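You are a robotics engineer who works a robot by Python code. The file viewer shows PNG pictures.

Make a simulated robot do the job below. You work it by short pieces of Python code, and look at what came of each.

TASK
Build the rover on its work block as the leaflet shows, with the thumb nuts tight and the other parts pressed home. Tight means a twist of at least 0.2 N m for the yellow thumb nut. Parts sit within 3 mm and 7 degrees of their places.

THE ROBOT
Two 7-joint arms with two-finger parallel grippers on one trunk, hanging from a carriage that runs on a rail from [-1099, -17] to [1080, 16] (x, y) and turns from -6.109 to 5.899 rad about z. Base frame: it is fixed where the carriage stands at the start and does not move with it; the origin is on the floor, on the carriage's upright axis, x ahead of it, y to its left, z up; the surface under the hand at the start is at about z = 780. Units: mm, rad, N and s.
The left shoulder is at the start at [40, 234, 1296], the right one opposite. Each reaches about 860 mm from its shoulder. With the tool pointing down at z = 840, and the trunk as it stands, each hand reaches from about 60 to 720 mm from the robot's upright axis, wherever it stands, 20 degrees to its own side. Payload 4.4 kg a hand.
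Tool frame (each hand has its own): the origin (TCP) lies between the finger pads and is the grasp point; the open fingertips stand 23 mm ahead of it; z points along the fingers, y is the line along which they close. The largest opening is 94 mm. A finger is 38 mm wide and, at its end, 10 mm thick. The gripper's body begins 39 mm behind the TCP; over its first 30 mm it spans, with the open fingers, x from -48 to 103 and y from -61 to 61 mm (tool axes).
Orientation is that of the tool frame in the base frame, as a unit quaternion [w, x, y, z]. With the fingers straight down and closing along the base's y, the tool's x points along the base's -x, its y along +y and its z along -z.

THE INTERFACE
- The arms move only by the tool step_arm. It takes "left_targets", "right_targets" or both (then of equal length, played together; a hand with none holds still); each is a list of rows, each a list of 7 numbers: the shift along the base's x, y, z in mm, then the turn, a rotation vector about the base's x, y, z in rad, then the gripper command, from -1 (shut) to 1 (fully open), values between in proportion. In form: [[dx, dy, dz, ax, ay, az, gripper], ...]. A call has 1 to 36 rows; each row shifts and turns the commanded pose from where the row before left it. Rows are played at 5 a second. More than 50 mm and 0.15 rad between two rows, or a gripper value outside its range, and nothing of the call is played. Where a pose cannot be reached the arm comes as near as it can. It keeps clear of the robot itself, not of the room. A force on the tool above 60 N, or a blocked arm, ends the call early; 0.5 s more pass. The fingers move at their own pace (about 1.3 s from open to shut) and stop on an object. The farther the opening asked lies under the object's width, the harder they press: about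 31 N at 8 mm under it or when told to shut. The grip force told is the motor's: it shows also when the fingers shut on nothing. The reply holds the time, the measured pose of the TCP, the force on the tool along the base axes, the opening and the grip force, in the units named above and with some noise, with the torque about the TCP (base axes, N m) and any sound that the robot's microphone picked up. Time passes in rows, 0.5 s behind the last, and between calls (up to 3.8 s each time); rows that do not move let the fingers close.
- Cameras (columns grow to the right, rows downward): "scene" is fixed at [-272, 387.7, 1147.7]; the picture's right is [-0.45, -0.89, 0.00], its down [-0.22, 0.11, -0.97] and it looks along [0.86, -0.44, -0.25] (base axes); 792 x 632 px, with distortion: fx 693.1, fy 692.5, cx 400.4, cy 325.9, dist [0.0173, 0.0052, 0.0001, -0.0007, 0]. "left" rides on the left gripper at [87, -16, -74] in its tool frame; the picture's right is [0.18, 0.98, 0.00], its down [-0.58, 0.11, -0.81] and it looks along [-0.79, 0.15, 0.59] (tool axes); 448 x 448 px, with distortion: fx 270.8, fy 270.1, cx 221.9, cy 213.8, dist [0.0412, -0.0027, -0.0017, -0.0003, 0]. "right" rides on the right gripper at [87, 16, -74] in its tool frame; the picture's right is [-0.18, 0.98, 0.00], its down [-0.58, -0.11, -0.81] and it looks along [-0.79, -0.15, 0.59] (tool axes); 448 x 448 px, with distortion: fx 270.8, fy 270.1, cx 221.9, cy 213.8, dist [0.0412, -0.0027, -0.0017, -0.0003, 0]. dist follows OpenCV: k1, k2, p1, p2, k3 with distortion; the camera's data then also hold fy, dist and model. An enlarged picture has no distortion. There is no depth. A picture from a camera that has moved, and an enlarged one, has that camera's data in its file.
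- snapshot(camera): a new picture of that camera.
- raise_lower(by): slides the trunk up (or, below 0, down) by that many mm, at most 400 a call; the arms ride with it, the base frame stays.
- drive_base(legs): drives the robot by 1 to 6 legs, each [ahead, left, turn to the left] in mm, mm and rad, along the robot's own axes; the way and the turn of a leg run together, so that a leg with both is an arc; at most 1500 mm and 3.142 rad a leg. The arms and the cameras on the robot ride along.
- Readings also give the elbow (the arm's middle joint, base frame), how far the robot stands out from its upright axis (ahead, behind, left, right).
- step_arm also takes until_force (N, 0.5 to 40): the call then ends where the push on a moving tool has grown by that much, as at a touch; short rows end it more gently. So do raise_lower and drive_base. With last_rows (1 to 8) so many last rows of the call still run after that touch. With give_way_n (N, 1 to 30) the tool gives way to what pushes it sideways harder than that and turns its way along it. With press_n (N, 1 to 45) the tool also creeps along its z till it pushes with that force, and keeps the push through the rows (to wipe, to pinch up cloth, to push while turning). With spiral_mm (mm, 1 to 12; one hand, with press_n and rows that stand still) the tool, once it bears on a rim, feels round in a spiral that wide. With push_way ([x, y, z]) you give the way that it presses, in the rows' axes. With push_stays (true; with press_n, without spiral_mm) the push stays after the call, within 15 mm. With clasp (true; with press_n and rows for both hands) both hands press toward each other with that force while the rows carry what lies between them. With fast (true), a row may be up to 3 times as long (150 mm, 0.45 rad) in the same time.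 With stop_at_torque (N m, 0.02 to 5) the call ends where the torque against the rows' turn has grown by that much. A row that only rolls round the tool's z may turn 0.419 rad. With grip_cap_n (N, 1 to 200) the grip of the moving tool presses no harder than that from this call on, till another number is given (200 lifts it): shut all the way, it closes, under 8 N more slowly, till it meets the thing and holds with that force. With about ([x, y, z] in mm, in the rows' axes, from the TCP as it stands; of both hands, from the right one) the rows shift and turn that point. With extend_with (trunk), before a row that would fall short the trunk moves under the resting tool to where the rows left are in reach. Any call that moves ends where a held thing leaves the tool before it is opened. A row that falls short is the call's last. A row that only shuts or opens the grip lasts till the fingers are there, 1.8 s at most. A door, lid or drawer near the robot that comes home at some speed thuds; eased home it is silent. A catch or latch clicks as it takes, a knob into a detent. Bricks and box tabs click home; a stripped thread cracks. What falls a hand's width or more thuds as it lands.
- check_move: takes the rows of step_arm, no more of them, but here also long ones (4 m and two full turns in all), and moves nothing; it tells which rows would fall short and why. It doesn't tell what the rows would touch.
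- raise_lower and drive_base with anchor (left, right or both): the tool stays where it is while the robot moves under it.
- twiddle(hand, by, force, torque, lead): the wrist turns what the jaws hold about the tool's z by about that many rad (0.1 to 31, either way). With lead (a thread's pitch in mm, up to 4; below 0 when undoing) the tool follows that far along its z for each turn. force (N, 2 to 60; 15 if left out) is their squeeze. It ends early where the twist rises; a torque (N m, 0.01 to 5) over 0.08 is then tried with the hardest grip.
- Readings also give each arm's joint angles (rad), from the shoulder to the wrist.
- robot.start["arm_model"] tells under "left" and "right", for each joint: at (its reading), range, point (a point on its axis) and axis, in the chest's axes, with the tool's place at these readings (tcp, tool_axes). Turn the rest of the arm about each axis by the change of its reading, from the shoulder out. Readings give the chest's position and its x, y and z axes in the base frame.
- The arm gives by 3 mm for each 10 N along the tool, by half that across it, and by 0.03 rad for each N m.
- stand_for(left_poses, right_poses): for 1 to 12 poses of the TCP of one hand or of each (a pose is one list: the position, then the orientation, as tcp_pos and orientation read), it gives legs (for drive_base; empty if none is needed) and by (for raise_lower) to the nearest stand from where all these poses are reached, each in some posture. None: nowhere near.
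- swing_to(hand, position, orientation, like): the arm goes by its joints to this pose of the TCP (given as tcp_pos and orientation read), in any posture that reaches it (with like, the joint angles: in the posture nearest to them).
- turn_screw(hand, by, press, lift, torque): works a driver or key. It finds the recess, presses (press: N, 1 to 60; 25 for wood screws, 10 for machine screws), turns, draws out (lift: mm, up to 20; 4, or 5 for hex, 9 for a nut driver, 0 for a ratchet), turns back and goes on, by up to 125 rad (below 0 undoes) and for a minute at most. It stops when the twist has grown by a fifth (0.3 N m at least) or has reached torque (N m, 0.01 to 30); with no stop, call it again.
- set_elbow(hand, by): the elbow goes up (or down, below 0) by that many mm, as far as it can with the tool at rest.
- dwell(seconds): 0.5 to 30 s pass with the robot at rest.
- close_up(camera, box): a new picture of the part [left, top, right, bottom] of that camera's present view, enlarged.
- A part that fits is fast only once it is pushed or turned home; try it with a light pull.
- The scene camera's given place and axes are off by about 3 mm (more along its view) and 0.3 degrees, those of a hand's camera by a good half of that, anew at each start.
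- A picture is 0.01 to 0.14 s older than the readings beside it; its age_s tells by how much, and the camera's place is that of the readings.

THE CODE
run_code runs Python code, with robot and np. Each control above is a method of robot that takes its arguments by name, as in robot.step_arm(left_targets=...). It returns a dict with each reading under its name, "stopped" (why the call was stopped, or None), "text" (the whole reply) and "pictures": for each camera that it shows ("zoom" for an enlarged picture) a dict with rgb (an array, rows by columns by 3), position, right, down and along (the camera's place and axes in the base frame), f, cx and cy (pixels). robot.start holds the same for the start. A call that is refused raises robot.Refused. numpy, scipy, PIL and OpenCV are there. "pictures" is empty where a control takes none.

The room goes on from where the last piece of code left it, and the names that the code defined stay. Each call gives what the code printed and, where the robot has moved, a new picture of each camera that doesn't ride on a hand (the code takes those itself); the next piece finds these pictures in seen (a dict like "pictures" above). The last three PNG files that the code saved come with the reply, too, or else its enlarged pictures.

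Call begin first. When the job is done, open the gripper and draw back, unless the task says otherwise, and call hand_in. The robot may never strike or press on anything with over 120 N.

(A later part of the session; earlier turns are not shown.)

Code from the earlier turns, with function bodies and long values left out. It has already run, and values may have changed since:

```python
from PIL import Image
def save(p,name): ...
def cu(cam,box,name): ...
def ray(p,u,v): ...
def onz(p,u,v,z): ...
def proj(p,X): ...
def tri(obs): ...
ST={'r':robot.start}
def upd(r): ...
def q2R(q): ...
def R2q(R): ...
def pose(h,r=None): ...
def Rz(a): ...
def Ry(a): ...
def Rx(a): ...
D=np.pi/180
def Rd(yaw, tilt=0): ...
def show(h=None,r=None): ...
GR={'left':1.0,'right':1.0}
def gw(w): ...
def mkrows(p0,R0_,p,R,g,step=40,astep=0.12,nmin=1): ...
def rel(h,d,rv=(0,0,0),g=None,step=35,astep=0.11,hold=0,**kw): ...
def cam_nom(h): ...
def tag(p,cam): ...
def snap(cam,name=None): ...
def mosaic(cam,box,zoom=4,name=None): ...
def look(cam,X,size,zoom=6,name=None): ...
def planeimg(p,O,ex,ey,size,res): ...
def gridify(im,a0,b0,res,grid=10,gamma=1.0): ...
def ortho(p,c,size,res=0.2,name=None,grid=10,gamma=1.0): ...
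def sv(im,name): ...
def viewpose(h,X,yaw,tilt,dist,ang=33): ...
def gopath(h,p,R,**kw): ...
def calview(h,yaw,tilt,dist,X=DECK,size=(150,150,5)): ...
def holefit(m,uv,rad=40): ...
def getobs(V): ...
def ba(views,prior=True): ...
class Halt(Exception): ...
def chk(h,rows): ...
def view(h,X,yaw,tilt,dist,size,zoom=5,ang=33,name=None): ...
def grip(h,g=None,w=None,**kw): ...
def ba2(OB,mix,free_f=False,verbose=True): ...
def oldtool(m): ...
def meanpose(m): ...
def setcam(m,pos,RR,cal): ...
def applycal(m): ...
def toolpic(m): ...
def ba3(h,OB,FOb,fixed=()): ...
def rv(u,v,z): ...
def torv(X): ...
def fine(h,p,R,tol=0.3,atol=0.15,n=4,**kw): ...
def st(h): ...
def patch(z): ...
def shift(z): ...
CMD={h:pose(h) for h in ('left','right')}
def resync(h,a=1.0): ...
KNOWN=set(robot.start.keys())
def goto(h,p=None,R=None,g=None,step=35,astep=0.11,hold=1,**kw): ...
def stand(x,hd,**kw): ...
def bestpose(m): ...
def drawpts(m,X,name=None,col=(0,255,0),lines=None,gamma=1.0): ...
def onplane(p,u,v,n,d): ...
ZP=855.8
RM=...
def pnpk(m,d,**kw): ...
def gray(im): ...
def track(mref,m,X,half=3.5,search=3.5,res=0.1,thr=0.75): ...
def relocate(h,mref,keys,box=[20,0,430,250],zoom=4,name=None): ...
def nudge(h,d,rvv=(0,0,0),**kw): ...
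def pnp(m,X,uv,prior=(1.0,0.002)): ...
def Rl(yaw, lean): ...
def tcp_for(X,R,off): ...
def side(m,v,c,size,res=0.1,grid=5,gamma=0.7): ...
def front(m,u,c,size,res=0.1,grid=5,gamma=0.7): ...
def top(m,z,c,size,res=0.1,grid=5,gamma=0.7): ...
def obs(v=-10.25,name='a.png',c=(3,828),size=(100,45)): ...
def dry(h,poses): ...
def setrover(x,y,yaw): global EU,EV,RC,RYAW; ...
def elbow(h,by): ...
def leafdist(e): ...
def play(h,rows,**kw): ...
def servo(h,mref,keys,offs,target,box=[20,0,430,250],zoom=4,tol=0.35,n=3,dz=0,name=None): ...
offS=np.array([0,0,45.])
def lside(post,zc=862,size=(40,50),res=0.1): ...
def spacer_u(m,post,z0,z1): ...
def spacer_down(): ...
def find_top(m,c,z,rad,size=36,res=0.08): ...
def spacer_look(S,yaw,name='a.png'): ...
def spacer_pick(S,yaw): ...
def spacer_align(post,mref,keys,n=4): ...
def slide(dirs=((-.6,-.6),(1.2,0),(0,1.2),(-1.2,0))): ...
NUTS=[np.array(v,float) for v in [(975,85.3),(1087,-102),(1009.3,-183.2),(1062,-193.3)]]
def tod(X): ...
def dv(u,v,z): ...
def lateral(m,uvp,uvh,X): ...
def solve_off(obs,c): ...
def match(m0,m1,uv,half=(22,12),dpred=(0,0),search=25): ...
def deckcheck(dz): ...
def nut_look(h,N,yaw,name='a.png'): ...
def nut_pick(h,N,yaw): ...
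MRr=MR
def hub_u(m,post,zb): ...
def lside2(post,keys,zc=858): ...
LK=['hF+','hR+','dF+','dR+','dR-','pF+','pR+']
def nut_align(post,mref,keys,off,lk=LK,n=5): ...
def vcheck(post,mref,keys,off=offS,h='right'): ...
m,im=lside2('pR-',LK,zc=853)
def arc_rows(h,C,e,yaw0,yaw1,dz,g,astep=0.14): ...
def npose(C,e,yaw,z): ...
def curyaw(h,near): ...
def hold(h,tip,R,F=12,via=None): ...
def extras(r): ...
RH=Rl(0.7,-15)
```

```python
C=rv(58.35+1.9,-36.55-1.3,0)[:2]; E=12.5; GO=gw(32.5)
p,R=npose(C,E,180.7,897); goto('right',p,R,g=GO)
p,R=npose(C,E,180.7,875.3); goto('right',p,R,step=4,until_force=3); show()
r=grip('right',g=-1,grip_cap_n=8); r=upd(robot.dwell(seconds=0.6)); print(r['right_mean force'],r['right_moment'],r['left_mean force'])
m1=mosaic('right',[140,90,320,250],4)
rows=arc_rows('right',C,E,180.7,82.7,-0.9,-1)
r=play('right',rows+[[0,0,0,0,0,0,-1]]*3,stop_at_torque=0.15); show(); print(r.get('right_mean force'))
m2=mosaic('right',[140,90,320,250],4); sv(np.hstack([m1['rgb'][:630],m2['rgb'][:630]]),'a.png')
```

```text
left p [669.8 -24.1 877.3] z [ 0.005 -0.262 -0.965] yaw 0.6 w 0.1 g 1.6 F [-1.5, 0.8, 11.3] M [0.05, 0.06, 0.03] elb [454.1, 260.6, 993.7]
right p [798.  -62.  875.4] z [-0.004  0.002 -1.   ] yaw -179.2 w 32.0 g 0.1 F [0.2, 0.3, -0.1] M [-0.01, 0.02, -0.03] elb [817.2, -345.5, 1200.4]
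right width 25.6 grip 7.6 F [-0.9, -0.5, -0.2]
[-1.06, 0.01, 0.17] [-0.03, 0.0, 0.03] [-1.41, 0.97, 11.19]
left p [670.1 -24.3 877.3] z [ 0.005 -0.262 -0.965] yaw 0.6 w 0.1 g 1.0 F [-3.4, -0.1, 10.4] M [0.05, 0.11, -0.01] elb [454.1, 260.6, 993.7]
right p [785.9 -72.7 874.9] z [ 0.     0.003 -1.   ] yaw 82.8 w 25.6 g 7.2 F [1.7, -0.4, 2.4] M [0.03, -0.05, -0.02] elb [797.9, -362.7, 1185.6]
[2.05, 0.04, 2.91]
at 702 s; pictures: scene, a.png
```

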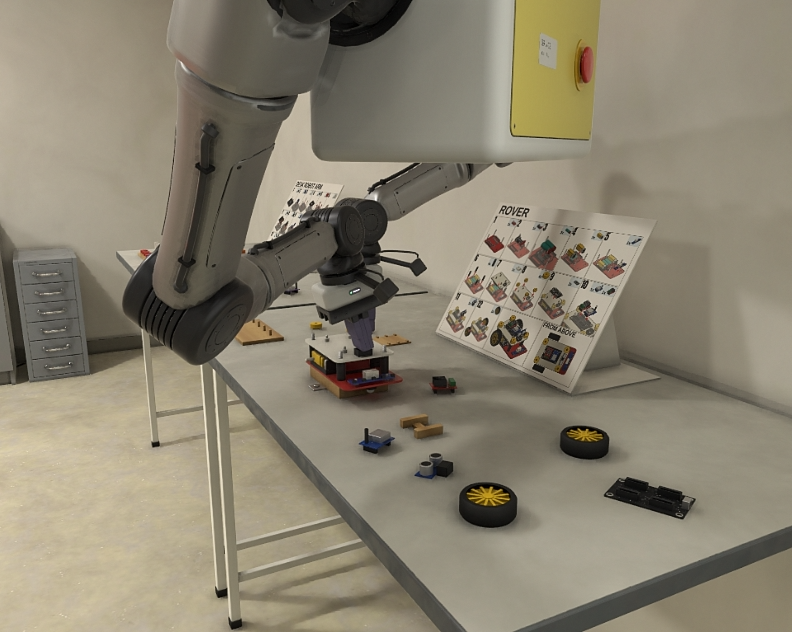

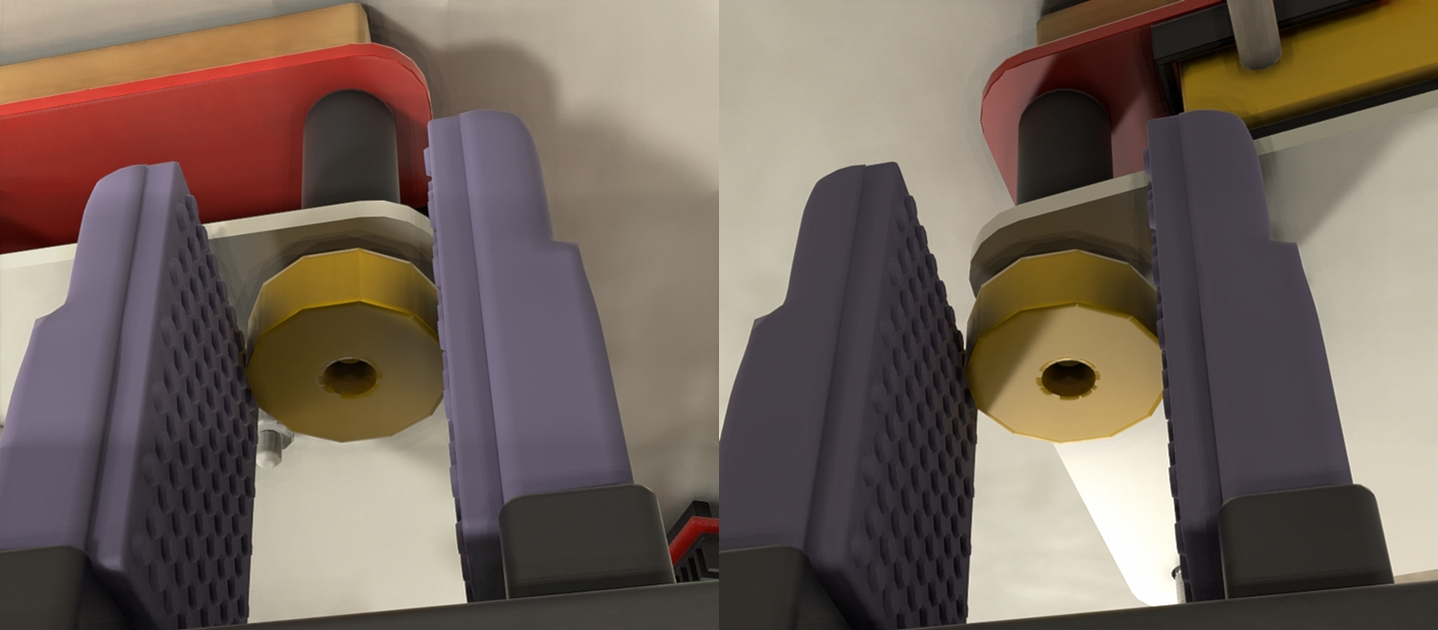

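```python
m=snap('right'); save(m,'a.png'); m2=snap('left'); save(m2,'b.png'); m3=snap('scene'); save(m3,'c.png')
```

```text
at 702 s; pictures: a.png, b.png, c.png
```

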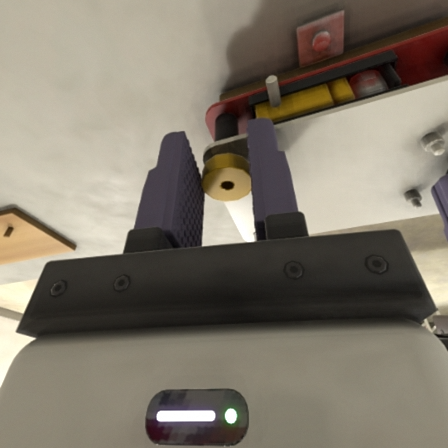

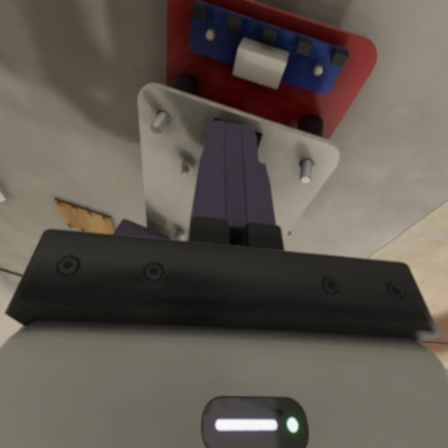

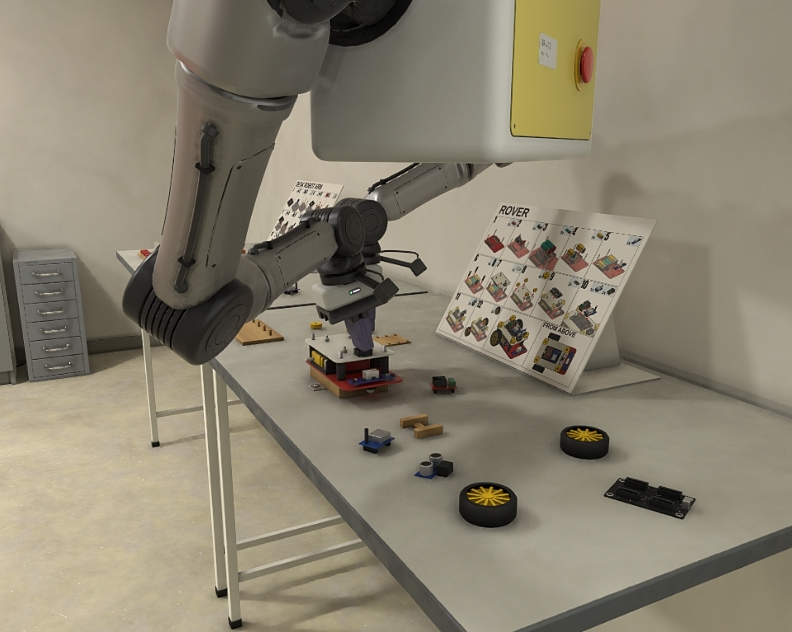

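```python
def nutpic(h,C,name=None,z=853):
    m=look(h,[C[0],C[1],z],(30,30,30),zoom=6,name=name); return m
def nutside(m,C,z=853,size=(40,36)):
    o=np.array(m['position']); d=np.array([C[0]-o[0],C[1]-o[1],0]); d/=np.linalg.norm(d); ex=np.cross(d,[0,0,1.])
    return gridify(planeimg(m,[C[0],C[1],z],ex,[0,0,1],size,0.08),0,z,0.08,2,0.7)
def stroke(h,C,e,y0,y1,z0,dz,cap=8,tq=0.15,go=None,v=True):
    go=GO if go is None else go
    if GR[h]!=go: play(h,[[0,0,0,0,0,0,go]]*2,check=False)
    yc=curyaw(h,(y0+y1)/2); p0,_=npose(C,e,yc,z0); p,R=CMD[h]
    rows=arc_rows(h,C,e,yc,y0,0,go); corr=(p0-p)/len(rows)
    for w in rows:
        for k in range(3): w[k]+=float(corr[k])
    play(h,rows+[[0,0,0,0,0,0,go]])
    r=play(h,[[0,0,0,0,0,0,-1]],check=False,grip_cap_n=cap); r=play(h,[[0,0,0,0,0,0,-1]]*2,check=False)
    a='grip w %.1f F %s M %s'%(r[h+'_width'],r[h+'_wrist_force'],r[h+'_moment'])
    r=play(h,arc_rows(h,C,e,y0,y1,dz,-1),stop_at_torque=tq)
    if v: print(a,'| end yaw %.1f p %s w %.1f F %s M %s'%(curyaw(h,y1),pose(h)[0],r[h+'_width'],r[h+'_wrist_force'],r[h+'_moment']))
    return r
m0=nutpic('right',C); im0=nutside(m0,C)
for i in range(3):
    r=stroke('right',C,E,202.7,82.7,874.8,-0.35)
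    if r['stopped']: break
m1=nutpic('right',C); im1=nutside(m1,C)
sv(np.hstack([im0,im1]),'a.png'); show()
```

```text
grip w 24.6 F [1.1, -1.7, 1.7] M [-0.07, 0.03, 0.01] | end yaw 82.6 p [784.  -74.3 873.9] w 23.7 F [2.5, -0.4, -0.9] M [-0.02, -0.07, 0.03]
grip w 25.3 F [2.1, -3.8, -0.5] M [-0.03, 0.0, 0.04] | end yaw 82.8 p [784.9 -73.4 874.2] w 25.3 F [2.5, -2.2, -0.4] M [-0.03, 0.02, -0.01]
grip w 25.5 F [-0.9, 0.0, -0.2] M [0.03, 0.03, 0.02] | end yaw 82.6 p [785.7 -73.4 875.4] w 23.8 F [1.4, -0.8, 0.7] M [0.0, 0.03, 0.01]
left p [670.4 -23.4 878.8] z [ 0.009 -0.264 -0.965] yaw 0.5 w 0.1 g 1.1 F [0.0, -0.2, 12.9] M [0.02, 0.03, 0.0] elb [451.4, 264.4, 994.6]
right p [785.7 -73.4 875.4] z [ 0.  0. -1.] yaw 82.6 w 23.8 g 6.9 F [1.4, -0.8, 0.7] M [0.0, 0.03, 0.01] elb [797.5, -364.0, 1184.1]
at 732 s; pictures: scene, a.png
```

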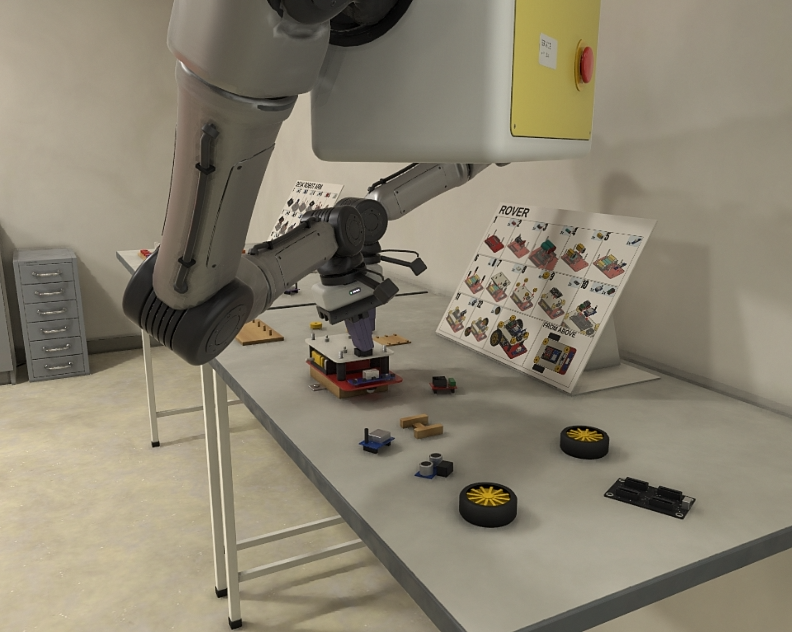

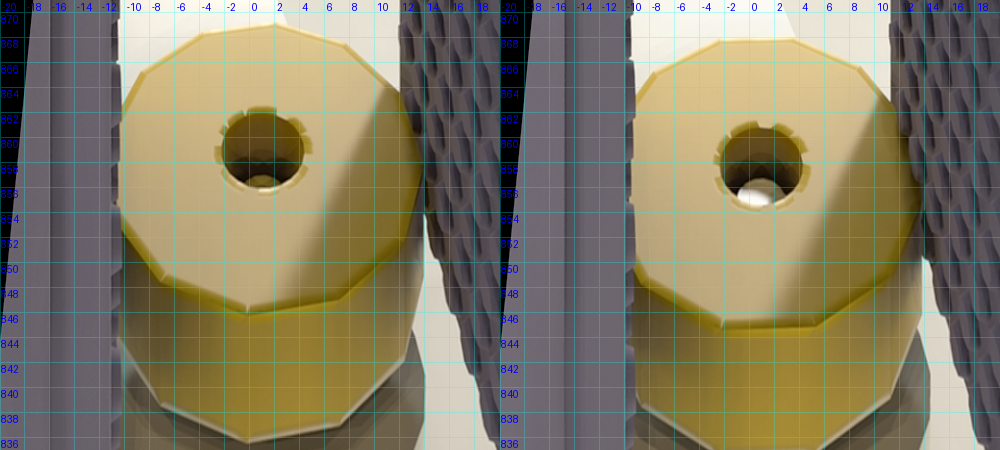

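```python
for i in range(5):
    r=stroke('right',C,E,202.7,82.7,874.8,-0.35,cap=12,tq=0.13)
    if r['stopped']: break
print(i, r['stopped'])
m2=nutpic('right',C); im2=nutside(m2,C)
sv(np.hstack([im1,im2]),'a.png'); show()
```

```text
grip w 24.9 F [0.9, -0.1, -0.3] M [0.01, 0.01, 0.02] | end yaw 82.5 p [784.5 -73.2 876. ] w 24.9 F [2.6, -0.5, 0.4] M [-0.05, -0.12, 0.01]
grip w 25.2 F [1.1, -2.0, 0.0] M [0.03, -0.02, 0.01] | end yaw 82.7 p [785.3 -72.1 875.9] w 23.6 F [2.8, -0.9, -0.1] M [-0.04, -0.18, 0.01]
grip w 25.0 F [2.2, -3.2, -0.4] M [-0.09, -0.04, 0.05] | end yaw 82.7 p [783.8 -73.1 875.5] w 25.0 F [3.8, -0.4, -0.2] M [-0.07, -0.04, -0.03]
grip w 25.5 F [3.0, -2.2, 0.5] M [0.0, -0.03, 0.02] | end yaw 82.7 p [785.6 -74.1 876.5] w 23.6 F [3.9, 0.1, 2.2] M [0.04, -0.02, -0.03]
grip w 25.0 F [2.2, -2.9, -0.1] M [-0.02, -0.02, 0.06] | end yaw 82.8 p [784.4 -75.2 876.1] w 24.5 F [-0.1, -2.1, 0.3] M [-0.04, 0.02, -0.01]
4 None
left p [669.7 -22.7 877.3] z [ 0.01  -0.262 -0.965] yaw 0.6 w 0.1 g 1.1 F [-1.0, 1.2, 13.7] M [0.04, 0.05, 0.1] elb [453.1, 265.9, 995.5]
right p [784.4 -75.2 876.1] z [-0.    -0.003 -1.   ] yaw 82.8 w 24.5 g 9.9 F [-0.1, -2.1, 0.3] M [-0.04, 0.02, -0.01] elb [798.7, -364.6, 1186.7]
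at 778 s; pictures: scene, a.png
```

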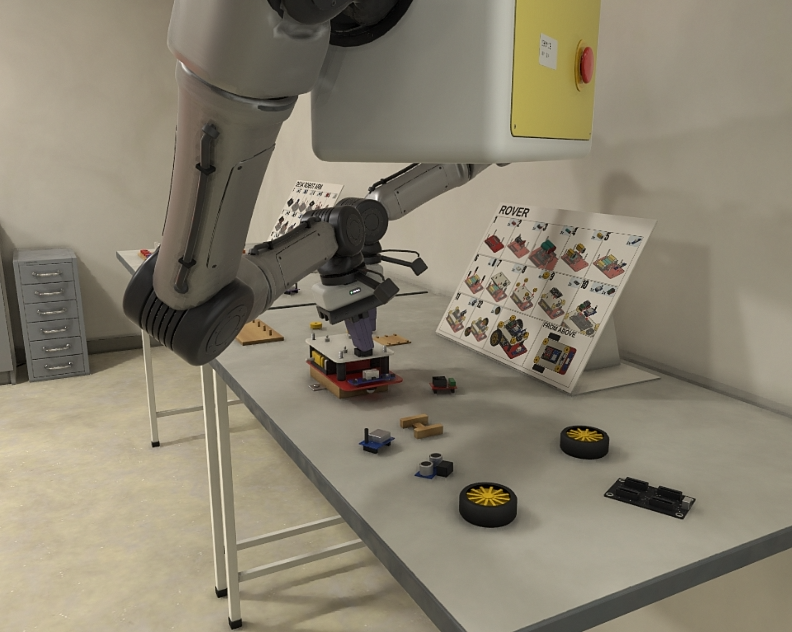

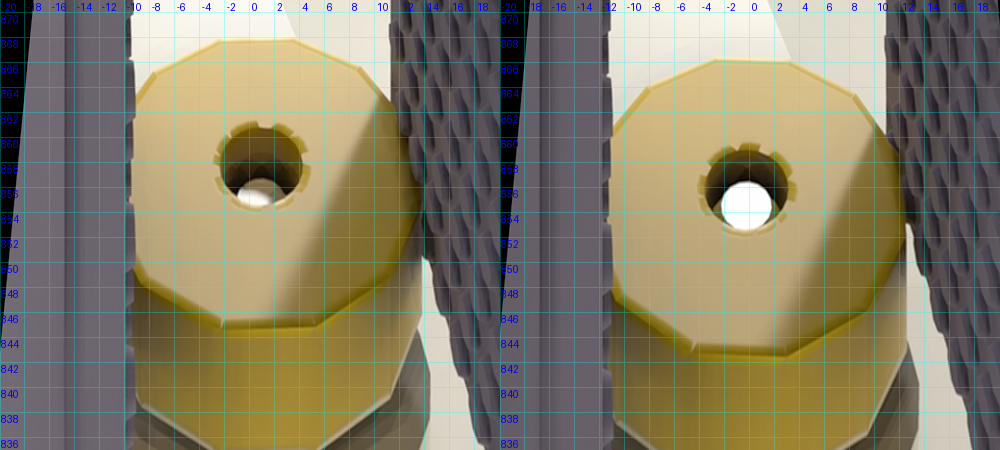

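```python
for i in range(5):
    r=stroke('right',C,E,202.7,82.7,874.2,-0.35,cap=12,tq=0.13)
    if r['stopped']: break
print(i, r['stopped']); print(r['text'])
m3=nutpic('right',C); im3=nutside(m3,C)
sv(np.hstack([im2,im3]),'a.png'); show()
```

```text
grip w 25.2 F [1.5, -2.0, 0.2] M [-0.01, 0.0, 0.03] | end yaw 82.6 p [785.  -72.9 874. ] w 23.6 F [1.3, 0.5, 2.4] M [0.02, 0.0, -0.02]
grip w 24.9 F [-1.6, -0.5, 0.9] M [-0.04, 0.01, -0.02] | end yaw 82.7 p [784.8 -72.5 873.8] w 24.8 F [2.4, -0.2, 0.5] M [-0.02, 0.0, -0.02]
grip w 25.1 F [2.8, -2.0, -0.2] M [-0.01, -0.02, 0.02] | end yaw 82.8 p [784.3 -72.9 873.9] w 23.7 F [3.8, 0.2, -0.6] M [0.02, 0.07, 0.03]
grip w 24.8 F [2.0, -2.0, -0.1] M [0.0, 0.0, 0.06] | end yaw 82.7 p [784.8 -73.6 874.5] w 23.4 F [2.3, 1.4, -0.3] M [0.0, -0.03, -0.02]
grip w 25.2 F [-0.6, -3.4, 0.7] M [-0.08, 0.0, 0.04] | end yaw 82.7 p [783.8 -72.3 874.7] w 24.0 F [3.0, -0.2, 1.0] M [-0.04, -0.14, 0.12]
4 None
time_s: 826.4
left_tcp_pos: [669.7, -22.9, 877.5]
left_orientation: [0.002, -0.005, 0.991, -0.132]
left_wrist_force: [-2.2, 0.7, 10.7]
left_still pressing with: 12
left_moment: [0.06, 0.05, -0.07]
left_width: 0.1
left_grip_force: 1.3
left_joint angles: [0.586, -0.169, -1.408, 1.532, 0.723, -1.555, 0.916]
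left_elbow: [451.7, 262.7, 997.8]
right_tcp_pos: [783.8, -72.3, 874.7]
right_orientation: [0.002, -0.66, 0.751, 0.0]
right_wrist_force: [3.0, -0.2, 1.0]
right_moment: [-0.04, -0.14, 0.12]
right_width: 24.0
right_grip_force: 12.4
right_joint angles: [0.836, 1.185, -1.581, 2.129, 0.929, -1.159, 0.257]
right_elbow: [796.3, -367.0, 1180.4]
right joints allow a turn about the tool's z of: [2.793, -3.491]
trunk travel left (down, up): [-433.0, 337.0]
robot x, y, heading: [334.6, 10.8, 0.619]
stands out: [378.0, 94.0, 300.0, 640.0]
chest position: [332.0, 5.7, 1296.9]
chest axes: [[0.8185, 0.5746, 0.0005], [-0.5746, 0.8185, -0.0004], [-0.0006, 0.0, 1.0]]
stops so far: 2
left p [669.7 -22.9 877.5] z [ 0.005 -0.262 -0.965] yaw 0.6 w 0.1 g 1.3 F [-2.2, 0.7, 10.7] M [0.06, 0.05, -0.07] elb [451.7, 262.7, 997.8]
right p [783.8 -72.3 874.7] z [ 0.003  0.003 -1.   ] yaw 82.6 w 24.0 g 12.4 F [3.0, -0.2, 1.0] M [-0.04, -0.14, 0.12] elb [796.3, -367.0, 1180.4]
at 826 s; pictures: scene, a.png
```

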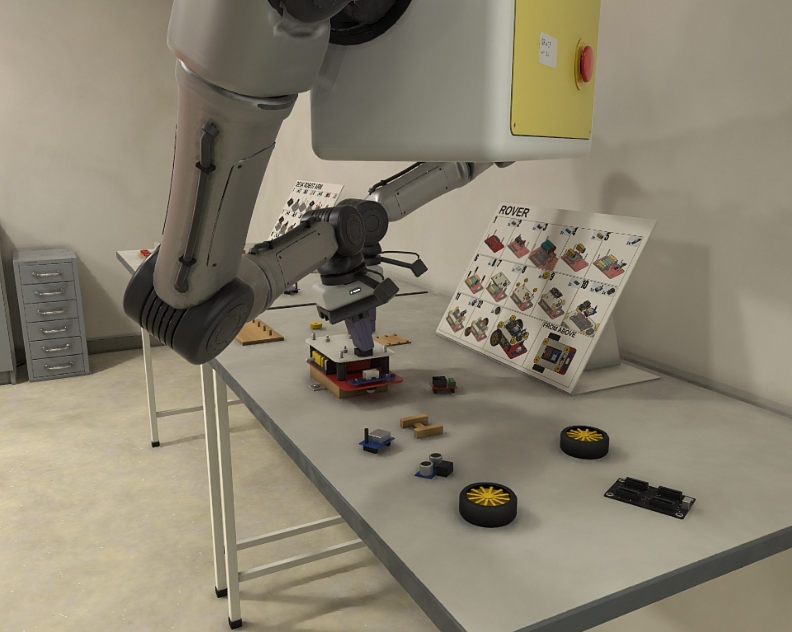

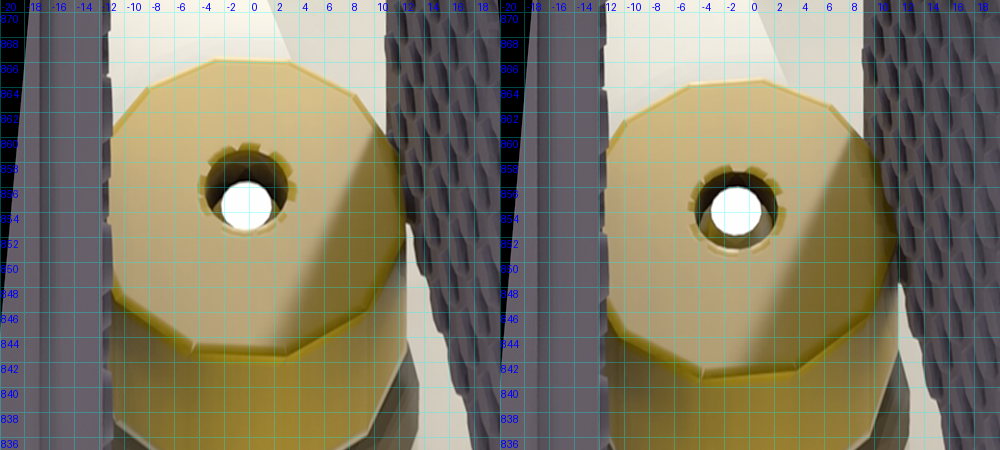

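```python
def twist(h,e,n=4):
    T=[];Fs=[]
    for i in range(n):
        r=play(h,[[0,0,0,0,0,0,GR[h]]],check=False); p,R=pose(h); F=np.array(r[h+'_wrist_force']); M=np.array(r[h+'_moment']); rr=R[:,0]*e/1000
        T.append(M[2]+np.cross(rr,F)[2]); Fs.append(F)
    return float(np.mean(T)),np.mean(Fs,0)
def regrip(h,C,e,y0,z0,cap,near,go=None):
    go=GO if go is None else go
    if GR[h]!=go: play(h,[[0,0,0,0,0,0,go]]*2,check=False)
    yc=curyaw(h,near); p0,_=npose(C,e,yc,z0); p,R=CMD[h]
    rows=arc_rows(h,C,e,yc,y0,0,go) if abs(yc-y0)>0.1 else [[0,0,0,0,0,0,go]]; corr=(p0-p)/len(rows)
    for w in rows:
        for k in range(3): w[k]+=float(corr[k])
    play(h,rows+[[0,0,0,0,0,0,go]])
    t0,F0=twist(h,e,3)
    r=play(h,[[0,0,0,0,0,0,-1]],check=False,grip_cap_n=cap); r=play(h,[[0,0,0,0,0,0,-1]]*2,check=False)
    t,F=twist(h,e,3); print('free %.3f'%t0,F0.round(1),'gripped w %.1f g %.1f twist %.3f'%(r[h+'_width'],r[h+'_grip_force'],t),F.round(1)); return t0
def tighten(h,C,e,y,ymin,target=0.32,dy=3,t0=0):
    while y-dy>=ymin:
        play(h,arc_rows(h,C,e,y,y-dy,0,-1),check=False); y-=dy
        t,F=twist(h,e,2); t-=t0
        if t>target-0.05: t,F=twist(h,e,5); t-=t0
        r=ST['r']; print('yaw %.1f twist %.3f F %s w %.1f'%(y,t,F.round(1),r[h+'_width']))
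        if t>=target: break
    return y,t
t0=regrip('right',C,E,172.7,874.2,30,120)
y,t=tighten('right',C,E,172.7,145,target=0.30,dy=3)
show()
```

```text
free -0.020 [-0.3  0.   0.1] gripped w 23.2 g 31.7 twist 0.026 [-0.2 -1.9  0. ]
yaw 169.7 twist 0.093 F [-1.6 -0.3  0.4] w 23.2
yaw 166.7 twist 0.058 F [-2.3 -4.2  3.6] w 23.2
yaw 163.7 twist 0.096 F [-2.4 -2.6 -0.2] w 23.2
yaw 160.7 twist 0.108 F [-2.3 -2.3  0.6] w 23.2
yaw 157.7 twist 0.091 F [-2.8 -2.2 -0.6] w 23.2
yaw 154.7 twist 0.117 F [ 0.9 -1.6  0.3] w 23.2
yaw 151.7 twist 0.077 F [ 1.6 -1.1 -0.2] w 23.2
yaw 148.7 twist 0.086 F [ 2.1 -1.6 -0.1] w 23.2
yaw 145.7 twist 0.069 F [ 1.9 -0.4 -0.4] w 23.2
left p [670.  -23.  877.5] z [ 0.009 -0.262 -0.965] yaw 0.5 w 0.1 g 1.2 F [-0.3, 0.4, 12.2] M [0.06, 0.05, -0.05] elb [453.1, 261.8, 993.1]
right p [795.8 -66.6 874. ] z [ 0.001 -0.002 -1.   ] yaw 145.8 w 23.2 g 31.3 F [2.6, 0.1, -0.3] M [-0.04, 0.07, 0.04] elb [806.6, -353.2, 1193.4]
at 843 s; pictures: scene
```

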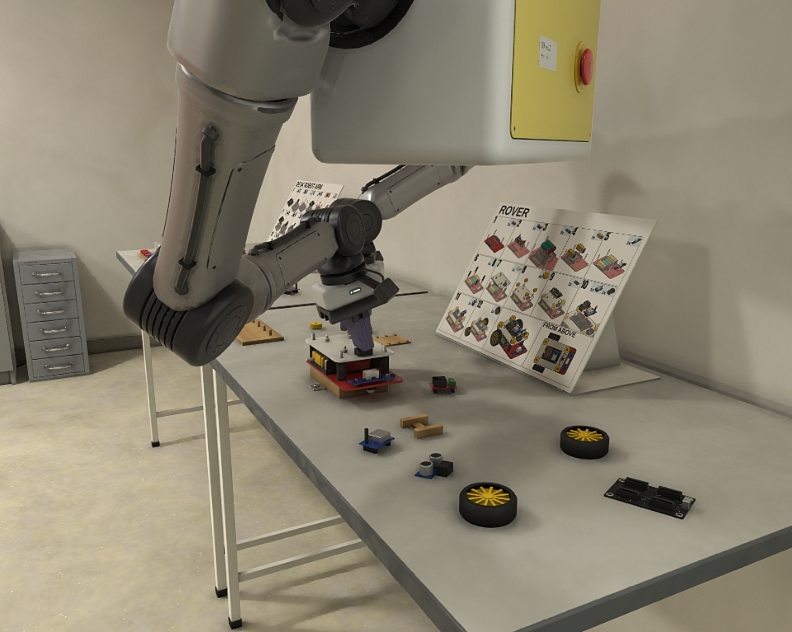

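```python
old=np.array(Image.open('b.png')); ml=snap('left'); mr=snap('right')
sv(np.hstack([old,ml['rgb'],mr['rgb']]),'c.png')
m4=nutpic('right',C,'a.png')
```

```text
at 843 s; pictures: c.png, a.png
```

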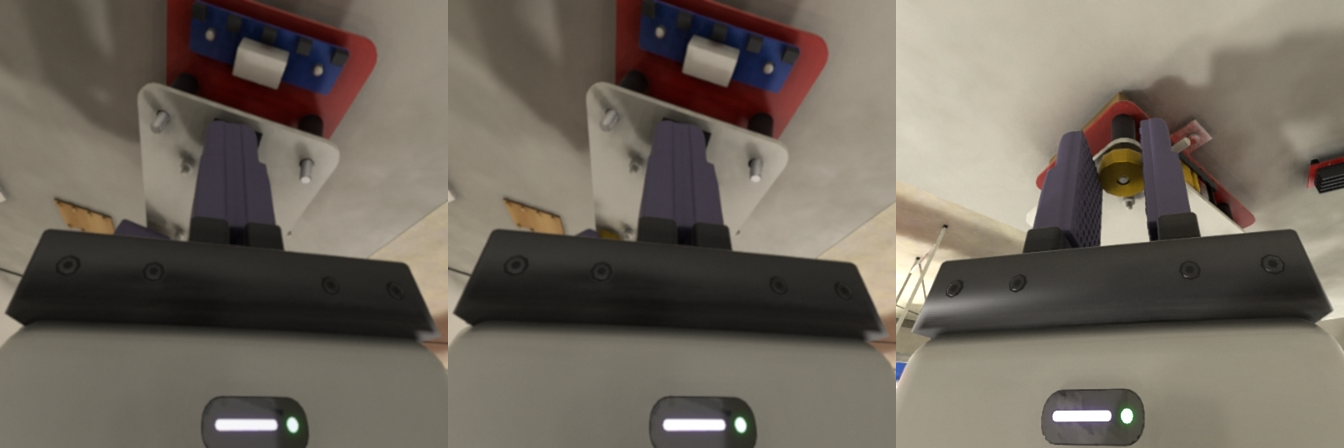

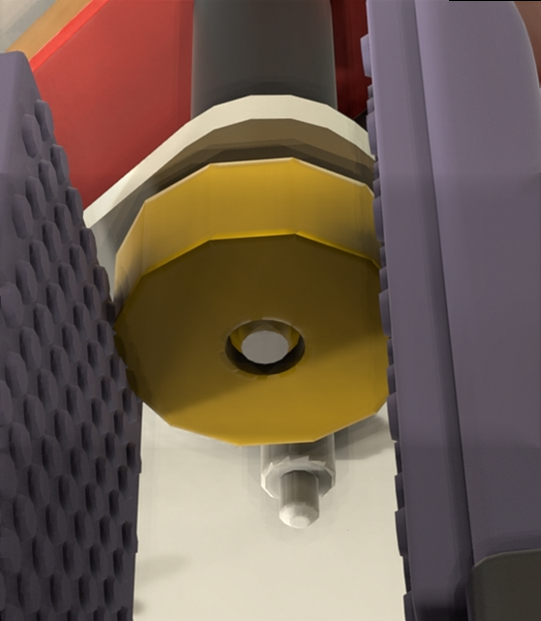

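```python
y,t=tighten('right',C,E,145.7,85,target=0.30,dy=4)
m5=nutpic('right',C,'a.png'); show()
```

```text
yaw 141.7 twist 0.094 F [ 2.  -0.6  0.2] w 23.2
yaw 137.7 twist 0.077 F [ 1.8 -0.4  0.3] w 23.2
yaw 133.7 twist 0.064 F [ 1.4 -0.4  0. ] w 23.2
yaw 129.7 twist 0.102 F [ 1.7  0.  -0.1] w 23.2
yaw 125.7 twist 0.093 F [ 4.  -1.6 -0.3] w 23.2
yaw 121.7 twist 0.069 F [ 0.8 -1.4  0.6] w 23.2
yaw 117.7 twist 0.386 F [ 0.7 -2.3  0.4] w 23.3
left p [669.8 -22.9 877.6] z [ 0.009 -0.262 -0.965] yaw 0.5 w 0.1 g 1.5 F [-1.3, 1.6, 12.0] M [0.05, 0.04, -0.02] elb [454.2, 261.7, 993.3]
right p [791.4 -71.9 873.6] z [ 0.001 -0.005 -1.   ] yaw 118.2 w 23.3 g 31.6 F [0.5, -2.0, 0.6] M [-0.07, -0.03, 0.39] elb [800.2, -362.1, 1187.8]
at 852 s; pictures: scene, a.png
```

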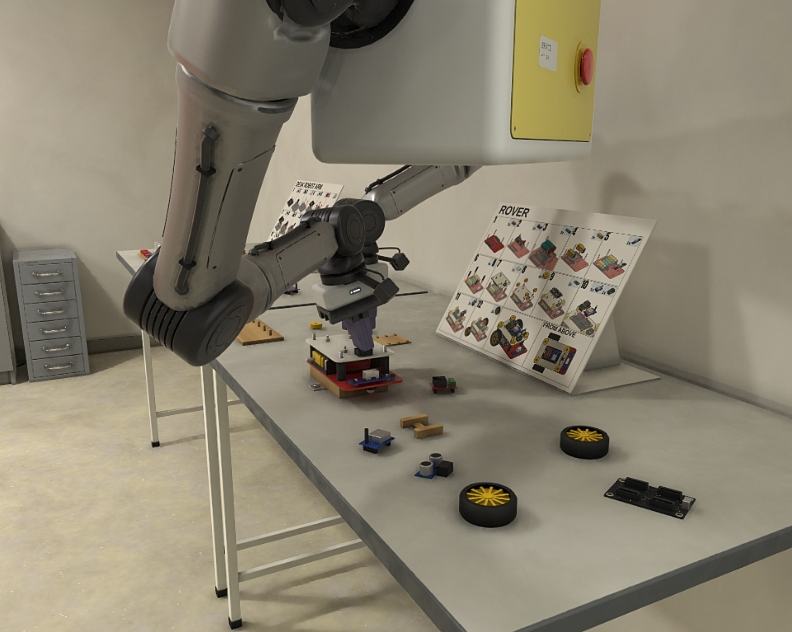

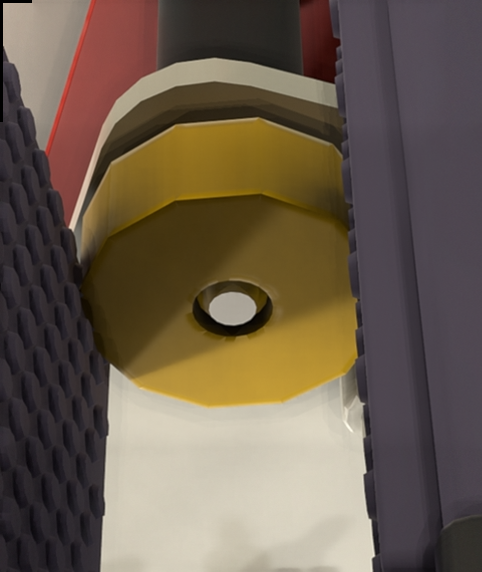

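```python
t0=regrip('right',C,E,178.2,874.4,30,120)
y,t=tighten('right',C,E,178.2,165,target=0.33,dy=1)
show()
```

```text
free -0.009 [-0.1 -0.2 -0. ] gripped w 24.3 g 30.9 twist 0.020 [ 0.8 -2.2  0.1]
yaw 177.2 twist 0.054 F [ 1.9 -3.   2. ] w 24.2
yaw 176.2 twist 0.034 F [ 0.1 -2.1  1.6] w 23.7
yaw 175.2 twist 0.029 F [ 0.4 -2.1 -0.2] w 24.0
yaw 174.2 twist 0.005 F [ 1.  -1.7 -0.1] w 23.9
yaw 173.2 twist 0.006 F [ 1.2 -2.4  0.4] w 23.4
yaw 172.2 twist -0.065 F [-1.  -0.6 -0.2] w 23.5
yaw 171.2 twist -0.054 F [ 1.2 -2.1 -0.1] w 23.3
yaw 170.2 twist 0.010 F [ 0.4 -1.7 -0.1] w 23.2
yaw 169.2 twist 0.065 F [ 0.8 -3.   2.8] w 23.2
yaw 168.2 twist 0.079 F [-0.4 -1.2 -0.3] w 23.1
yaw 167.2 twist 0.198 F [-1.4 -1.1 -0.2] w 23.1
yaw 166.2 twist 0.266 F [ 0.  -2.4  2.4] w 23.1
yaw 165.2 twist 0.351 F [ 1.2 -2.4  0.2] w 23.2
left p [670.  -22.8 877.6] z [ 0.007 -0.262 -0.965] yaw 0.5 w 0.1 g 1.1 F [-1.2, 1.3, 11.9] M [0.1, 0.04, -0.03] elb [452.9, 261.1, 995.4]
right p [797.  -63.9 876. ] z [ 0.002 -0.002 -1.   ] yaw 165.2 w 23.2 g 31.3 F [0.3, -2.4, 0.1] M [0.0, -0.03, 0.38] elb [809.9, -352.1, 1193.9]
at 874 s; pictures: scene
```

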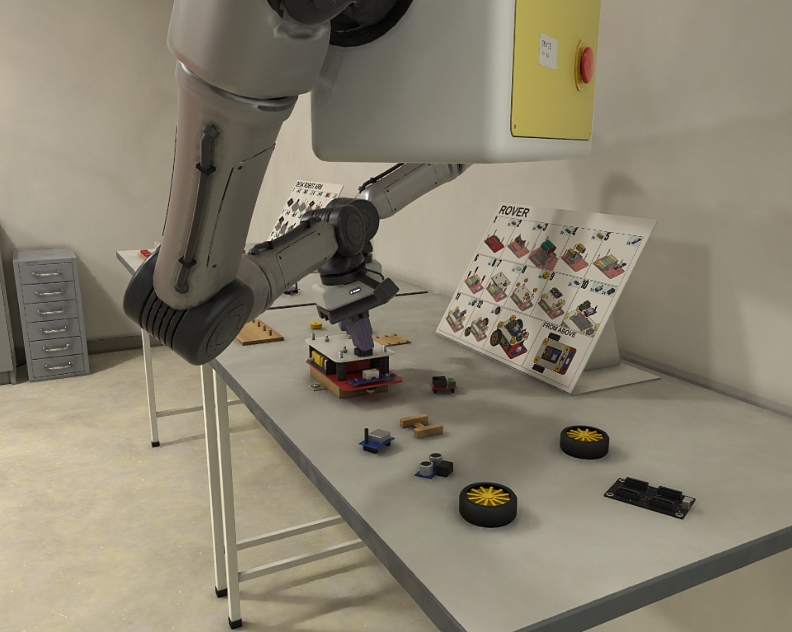

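```python
m6=nutpic('right',C)
a=ortho(m5,[C[0],C[1],856],(34,34),0.07,gamma=0.7,grid=0); b=ortho(m6,[C[0],C[1],856],(34,34),0.07,gamma=0.7,grid=0)
play('right',[[0,0,0,0,0,0,GO]]*3,check=False)
m7=nutpic('right',C); c=ortho(m7,[C[0],C[1],856],(34,34),0.07,gamma=0.7,grid=0)
sv(np.hstack([a,b,c]),'a.png')
```

```text
at 875 s; pictures: scene, a.png
```

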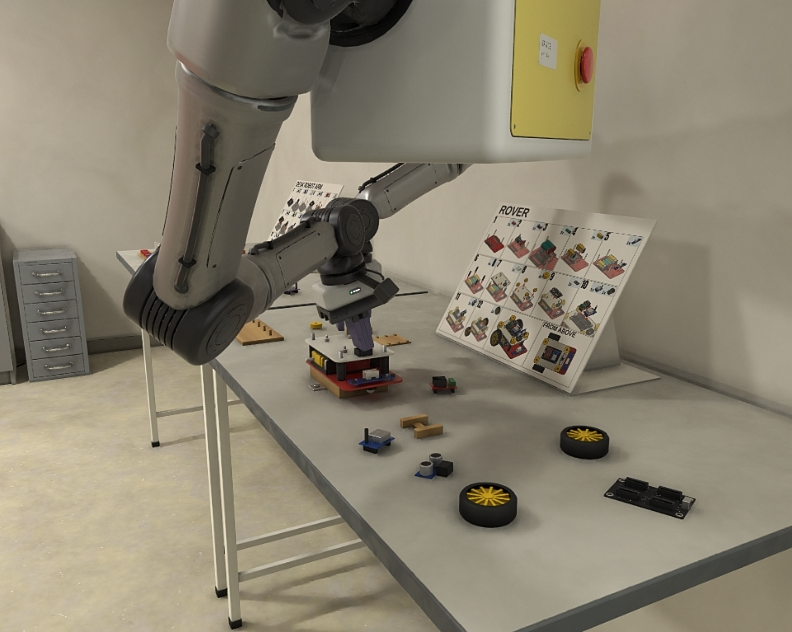

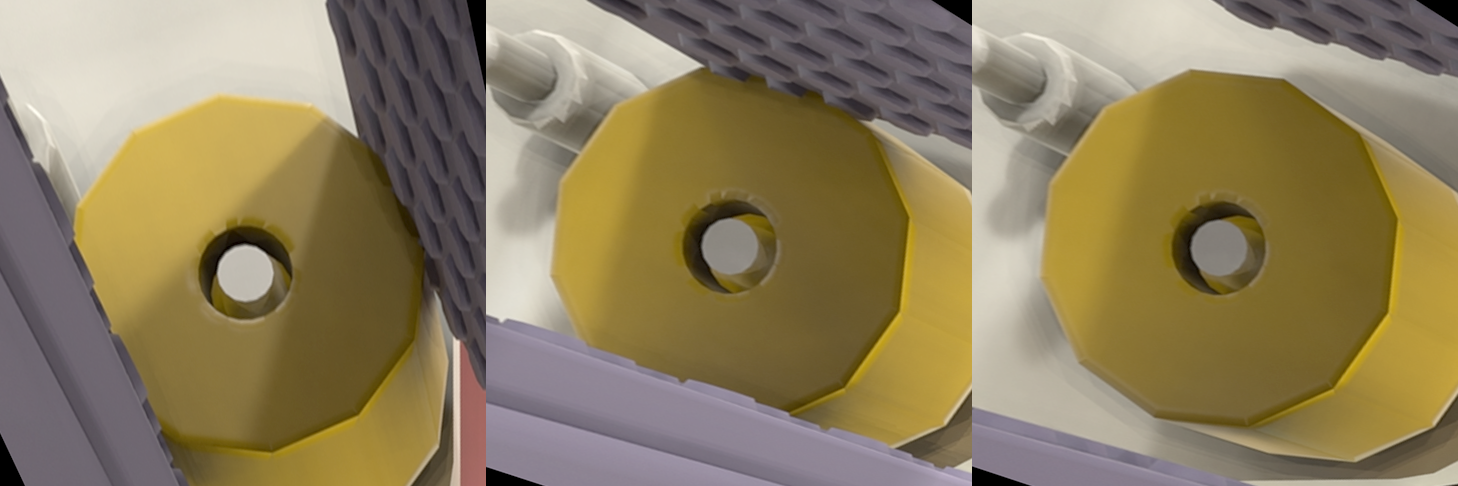

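```python
rel('right',[0,0,30],step=10); rel('right',[40,-20,40]); 
resync('left'); rel('left',[0,0,8],step=2); rel('left',[0,0,55],step=20)
pv,Rv=viewpose('left',rv(0,0,856),-90,-42,310); print(pv)
dry('left',[(np.array([640,100,960.]),Rd(-45,-10)),(pv,Rv)])
show()
```

```text
[725.3   161.268 939.456]
6 every row is in reach
left p [669.2 -22.2 937.4] z [ 0.008 -0.26  -0.966] yaw 0.8 w 0.1 g 1.2 F [-0.5, -0.1, 1.0] M [0.02, 0.03, 0.0] elb [467.4, 263.5, 1007.8]
right p [836.  -83.3 946.1] z [-0.    -0.002 -1.   ] yaw 164.7 w 31.9 g 0.0 F [0.2, -0.2, 0.0] M [-0.01, 0.02, -0.02] elb [799.3, -383.3, 1235.5]
at 879 s; pictures: scene
```

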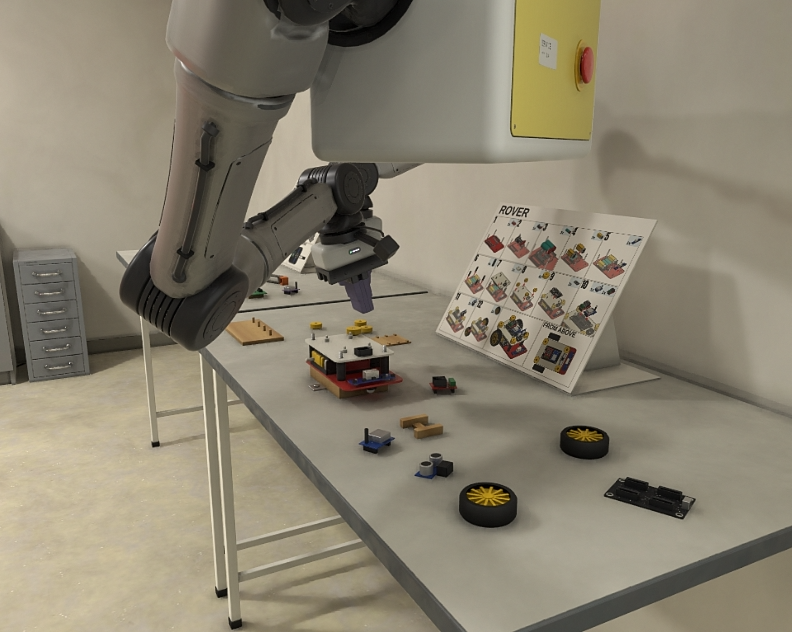

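```python
goto('left',np.array([640,100,960.]),Rd(-45,-10)); goto('left',pv,Rv)
m,im=lside2('pR-',LK); sv(im,'a.png'); save(m,'b.png'); print(LK, NUTS, offS, ZP); show()
```

```text
pnp shift [-1.46 -0.6  -0.01] [-0.03 -0.05 -0.06] res [0.16 0.06 0.53 0.36 0.91 0.09 0.14]
tool in rover [  2.4  184.19 938.61] rot [-91.18 -41.79   0.78] cmd [  2.8  184.99 939.29]
['hF+', 'hR+', 'dF+', 'dR+', 'dR-', 'pF+', 'pR+'] [array([975. ,  85.3]), array([1087., -102.]), array([1009.3, -183.2]), array([1062. , -193.3])] [ 0.  0. 45.] 855.8
left p [727.1 160.4 938.9] z [ 0.    -0.665 -0.747] yaw -90.1 w 0.1 g 1.1 F [-0.2, -0.3, 0.1] M [-0.04, -0.04, 0.01] elb [437.3, 428.6, 1065.9]
right p [835.6 -83.3 945.9] z [-0.    -0.002 -1.   ] yaw 164.7 w 31.9 g 0.0 F [-0.1, 0.0, -0.1] M [0.01, 0.02, 0.0] elb [799.3, -383.3, 1235.5]
at 883 s; pictures: scene, a.png, b.png
```

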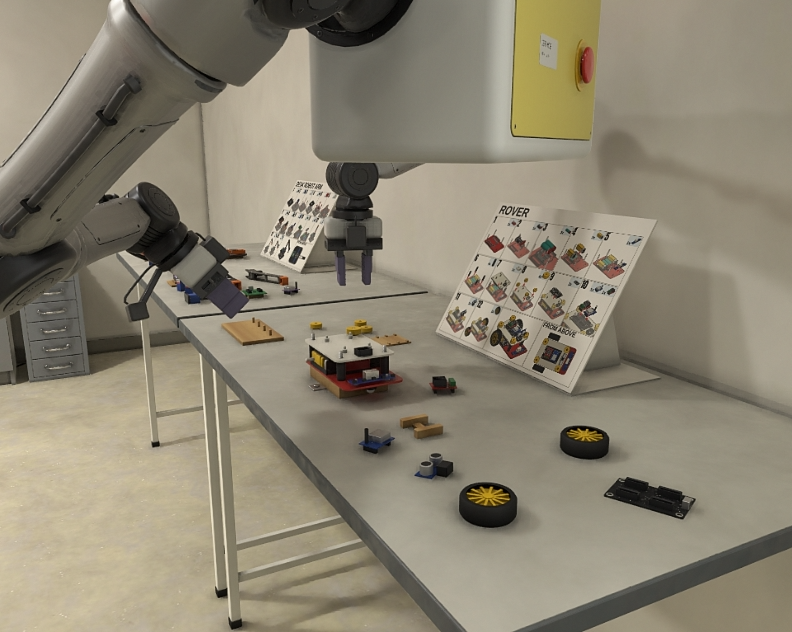

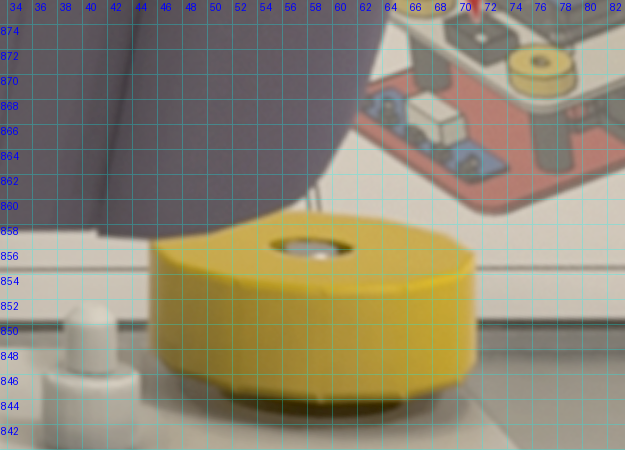

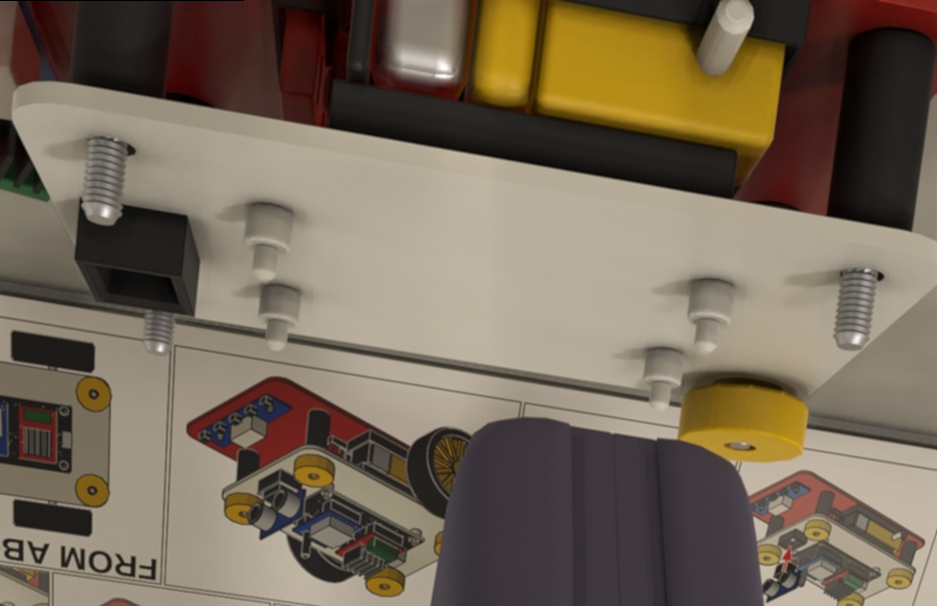

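```python
grip('left',g=1)
goto('right',[850,-90,950],Rd(180))
stand(520,0.62); show()
N=NUTS[1]
dry('right',[([*N,925],Rd(180)),([*N,808],Rd(180))])
goto('right',[*N,925],Rd(180))
c=nut_look('right',N,180)
```

```text
left width 93.9 grip 0.1 F [0.3, 0.3, -0.7]
stand [518.4, 13.2, 0.618] None
left p [911.3 163.2 939.7] z [ 0.    -0.665 -0.747] yaw -90.1 w 93.9 g 0.0 F [-0.1, -0.6, 0.7] M [-0.01, 0.0, -0.01] elb [626.7, 428.9, 1064.0]
right p [1033.9  -86.3  949.9] z [-0.    -0.002 -1.   ] yaw 179.8 w 31.9 g 0.1 F [-0.2, 0.3, -0.2] M [-0.02, -0.01, -0.01] elb [981.1, -384.1, 1238.9]
2 every row is in reach
right width 40.4 grip 0.1 F [0.0, -0.3, -0.3]
right p [1086.8 -104.   850.7] z [-0.    -0.002 -1.   ] yaw 179.9 w 40.4 g 0.2 F [0.0, -0.4, -0.8] M [-0.03, -0.02, -0.01] elb [994.2, -354.8, 1196.5]
nut at [1087.96 -101.08] bore 6.08 6.32
at 892 s; pictures: scene, a.png
```

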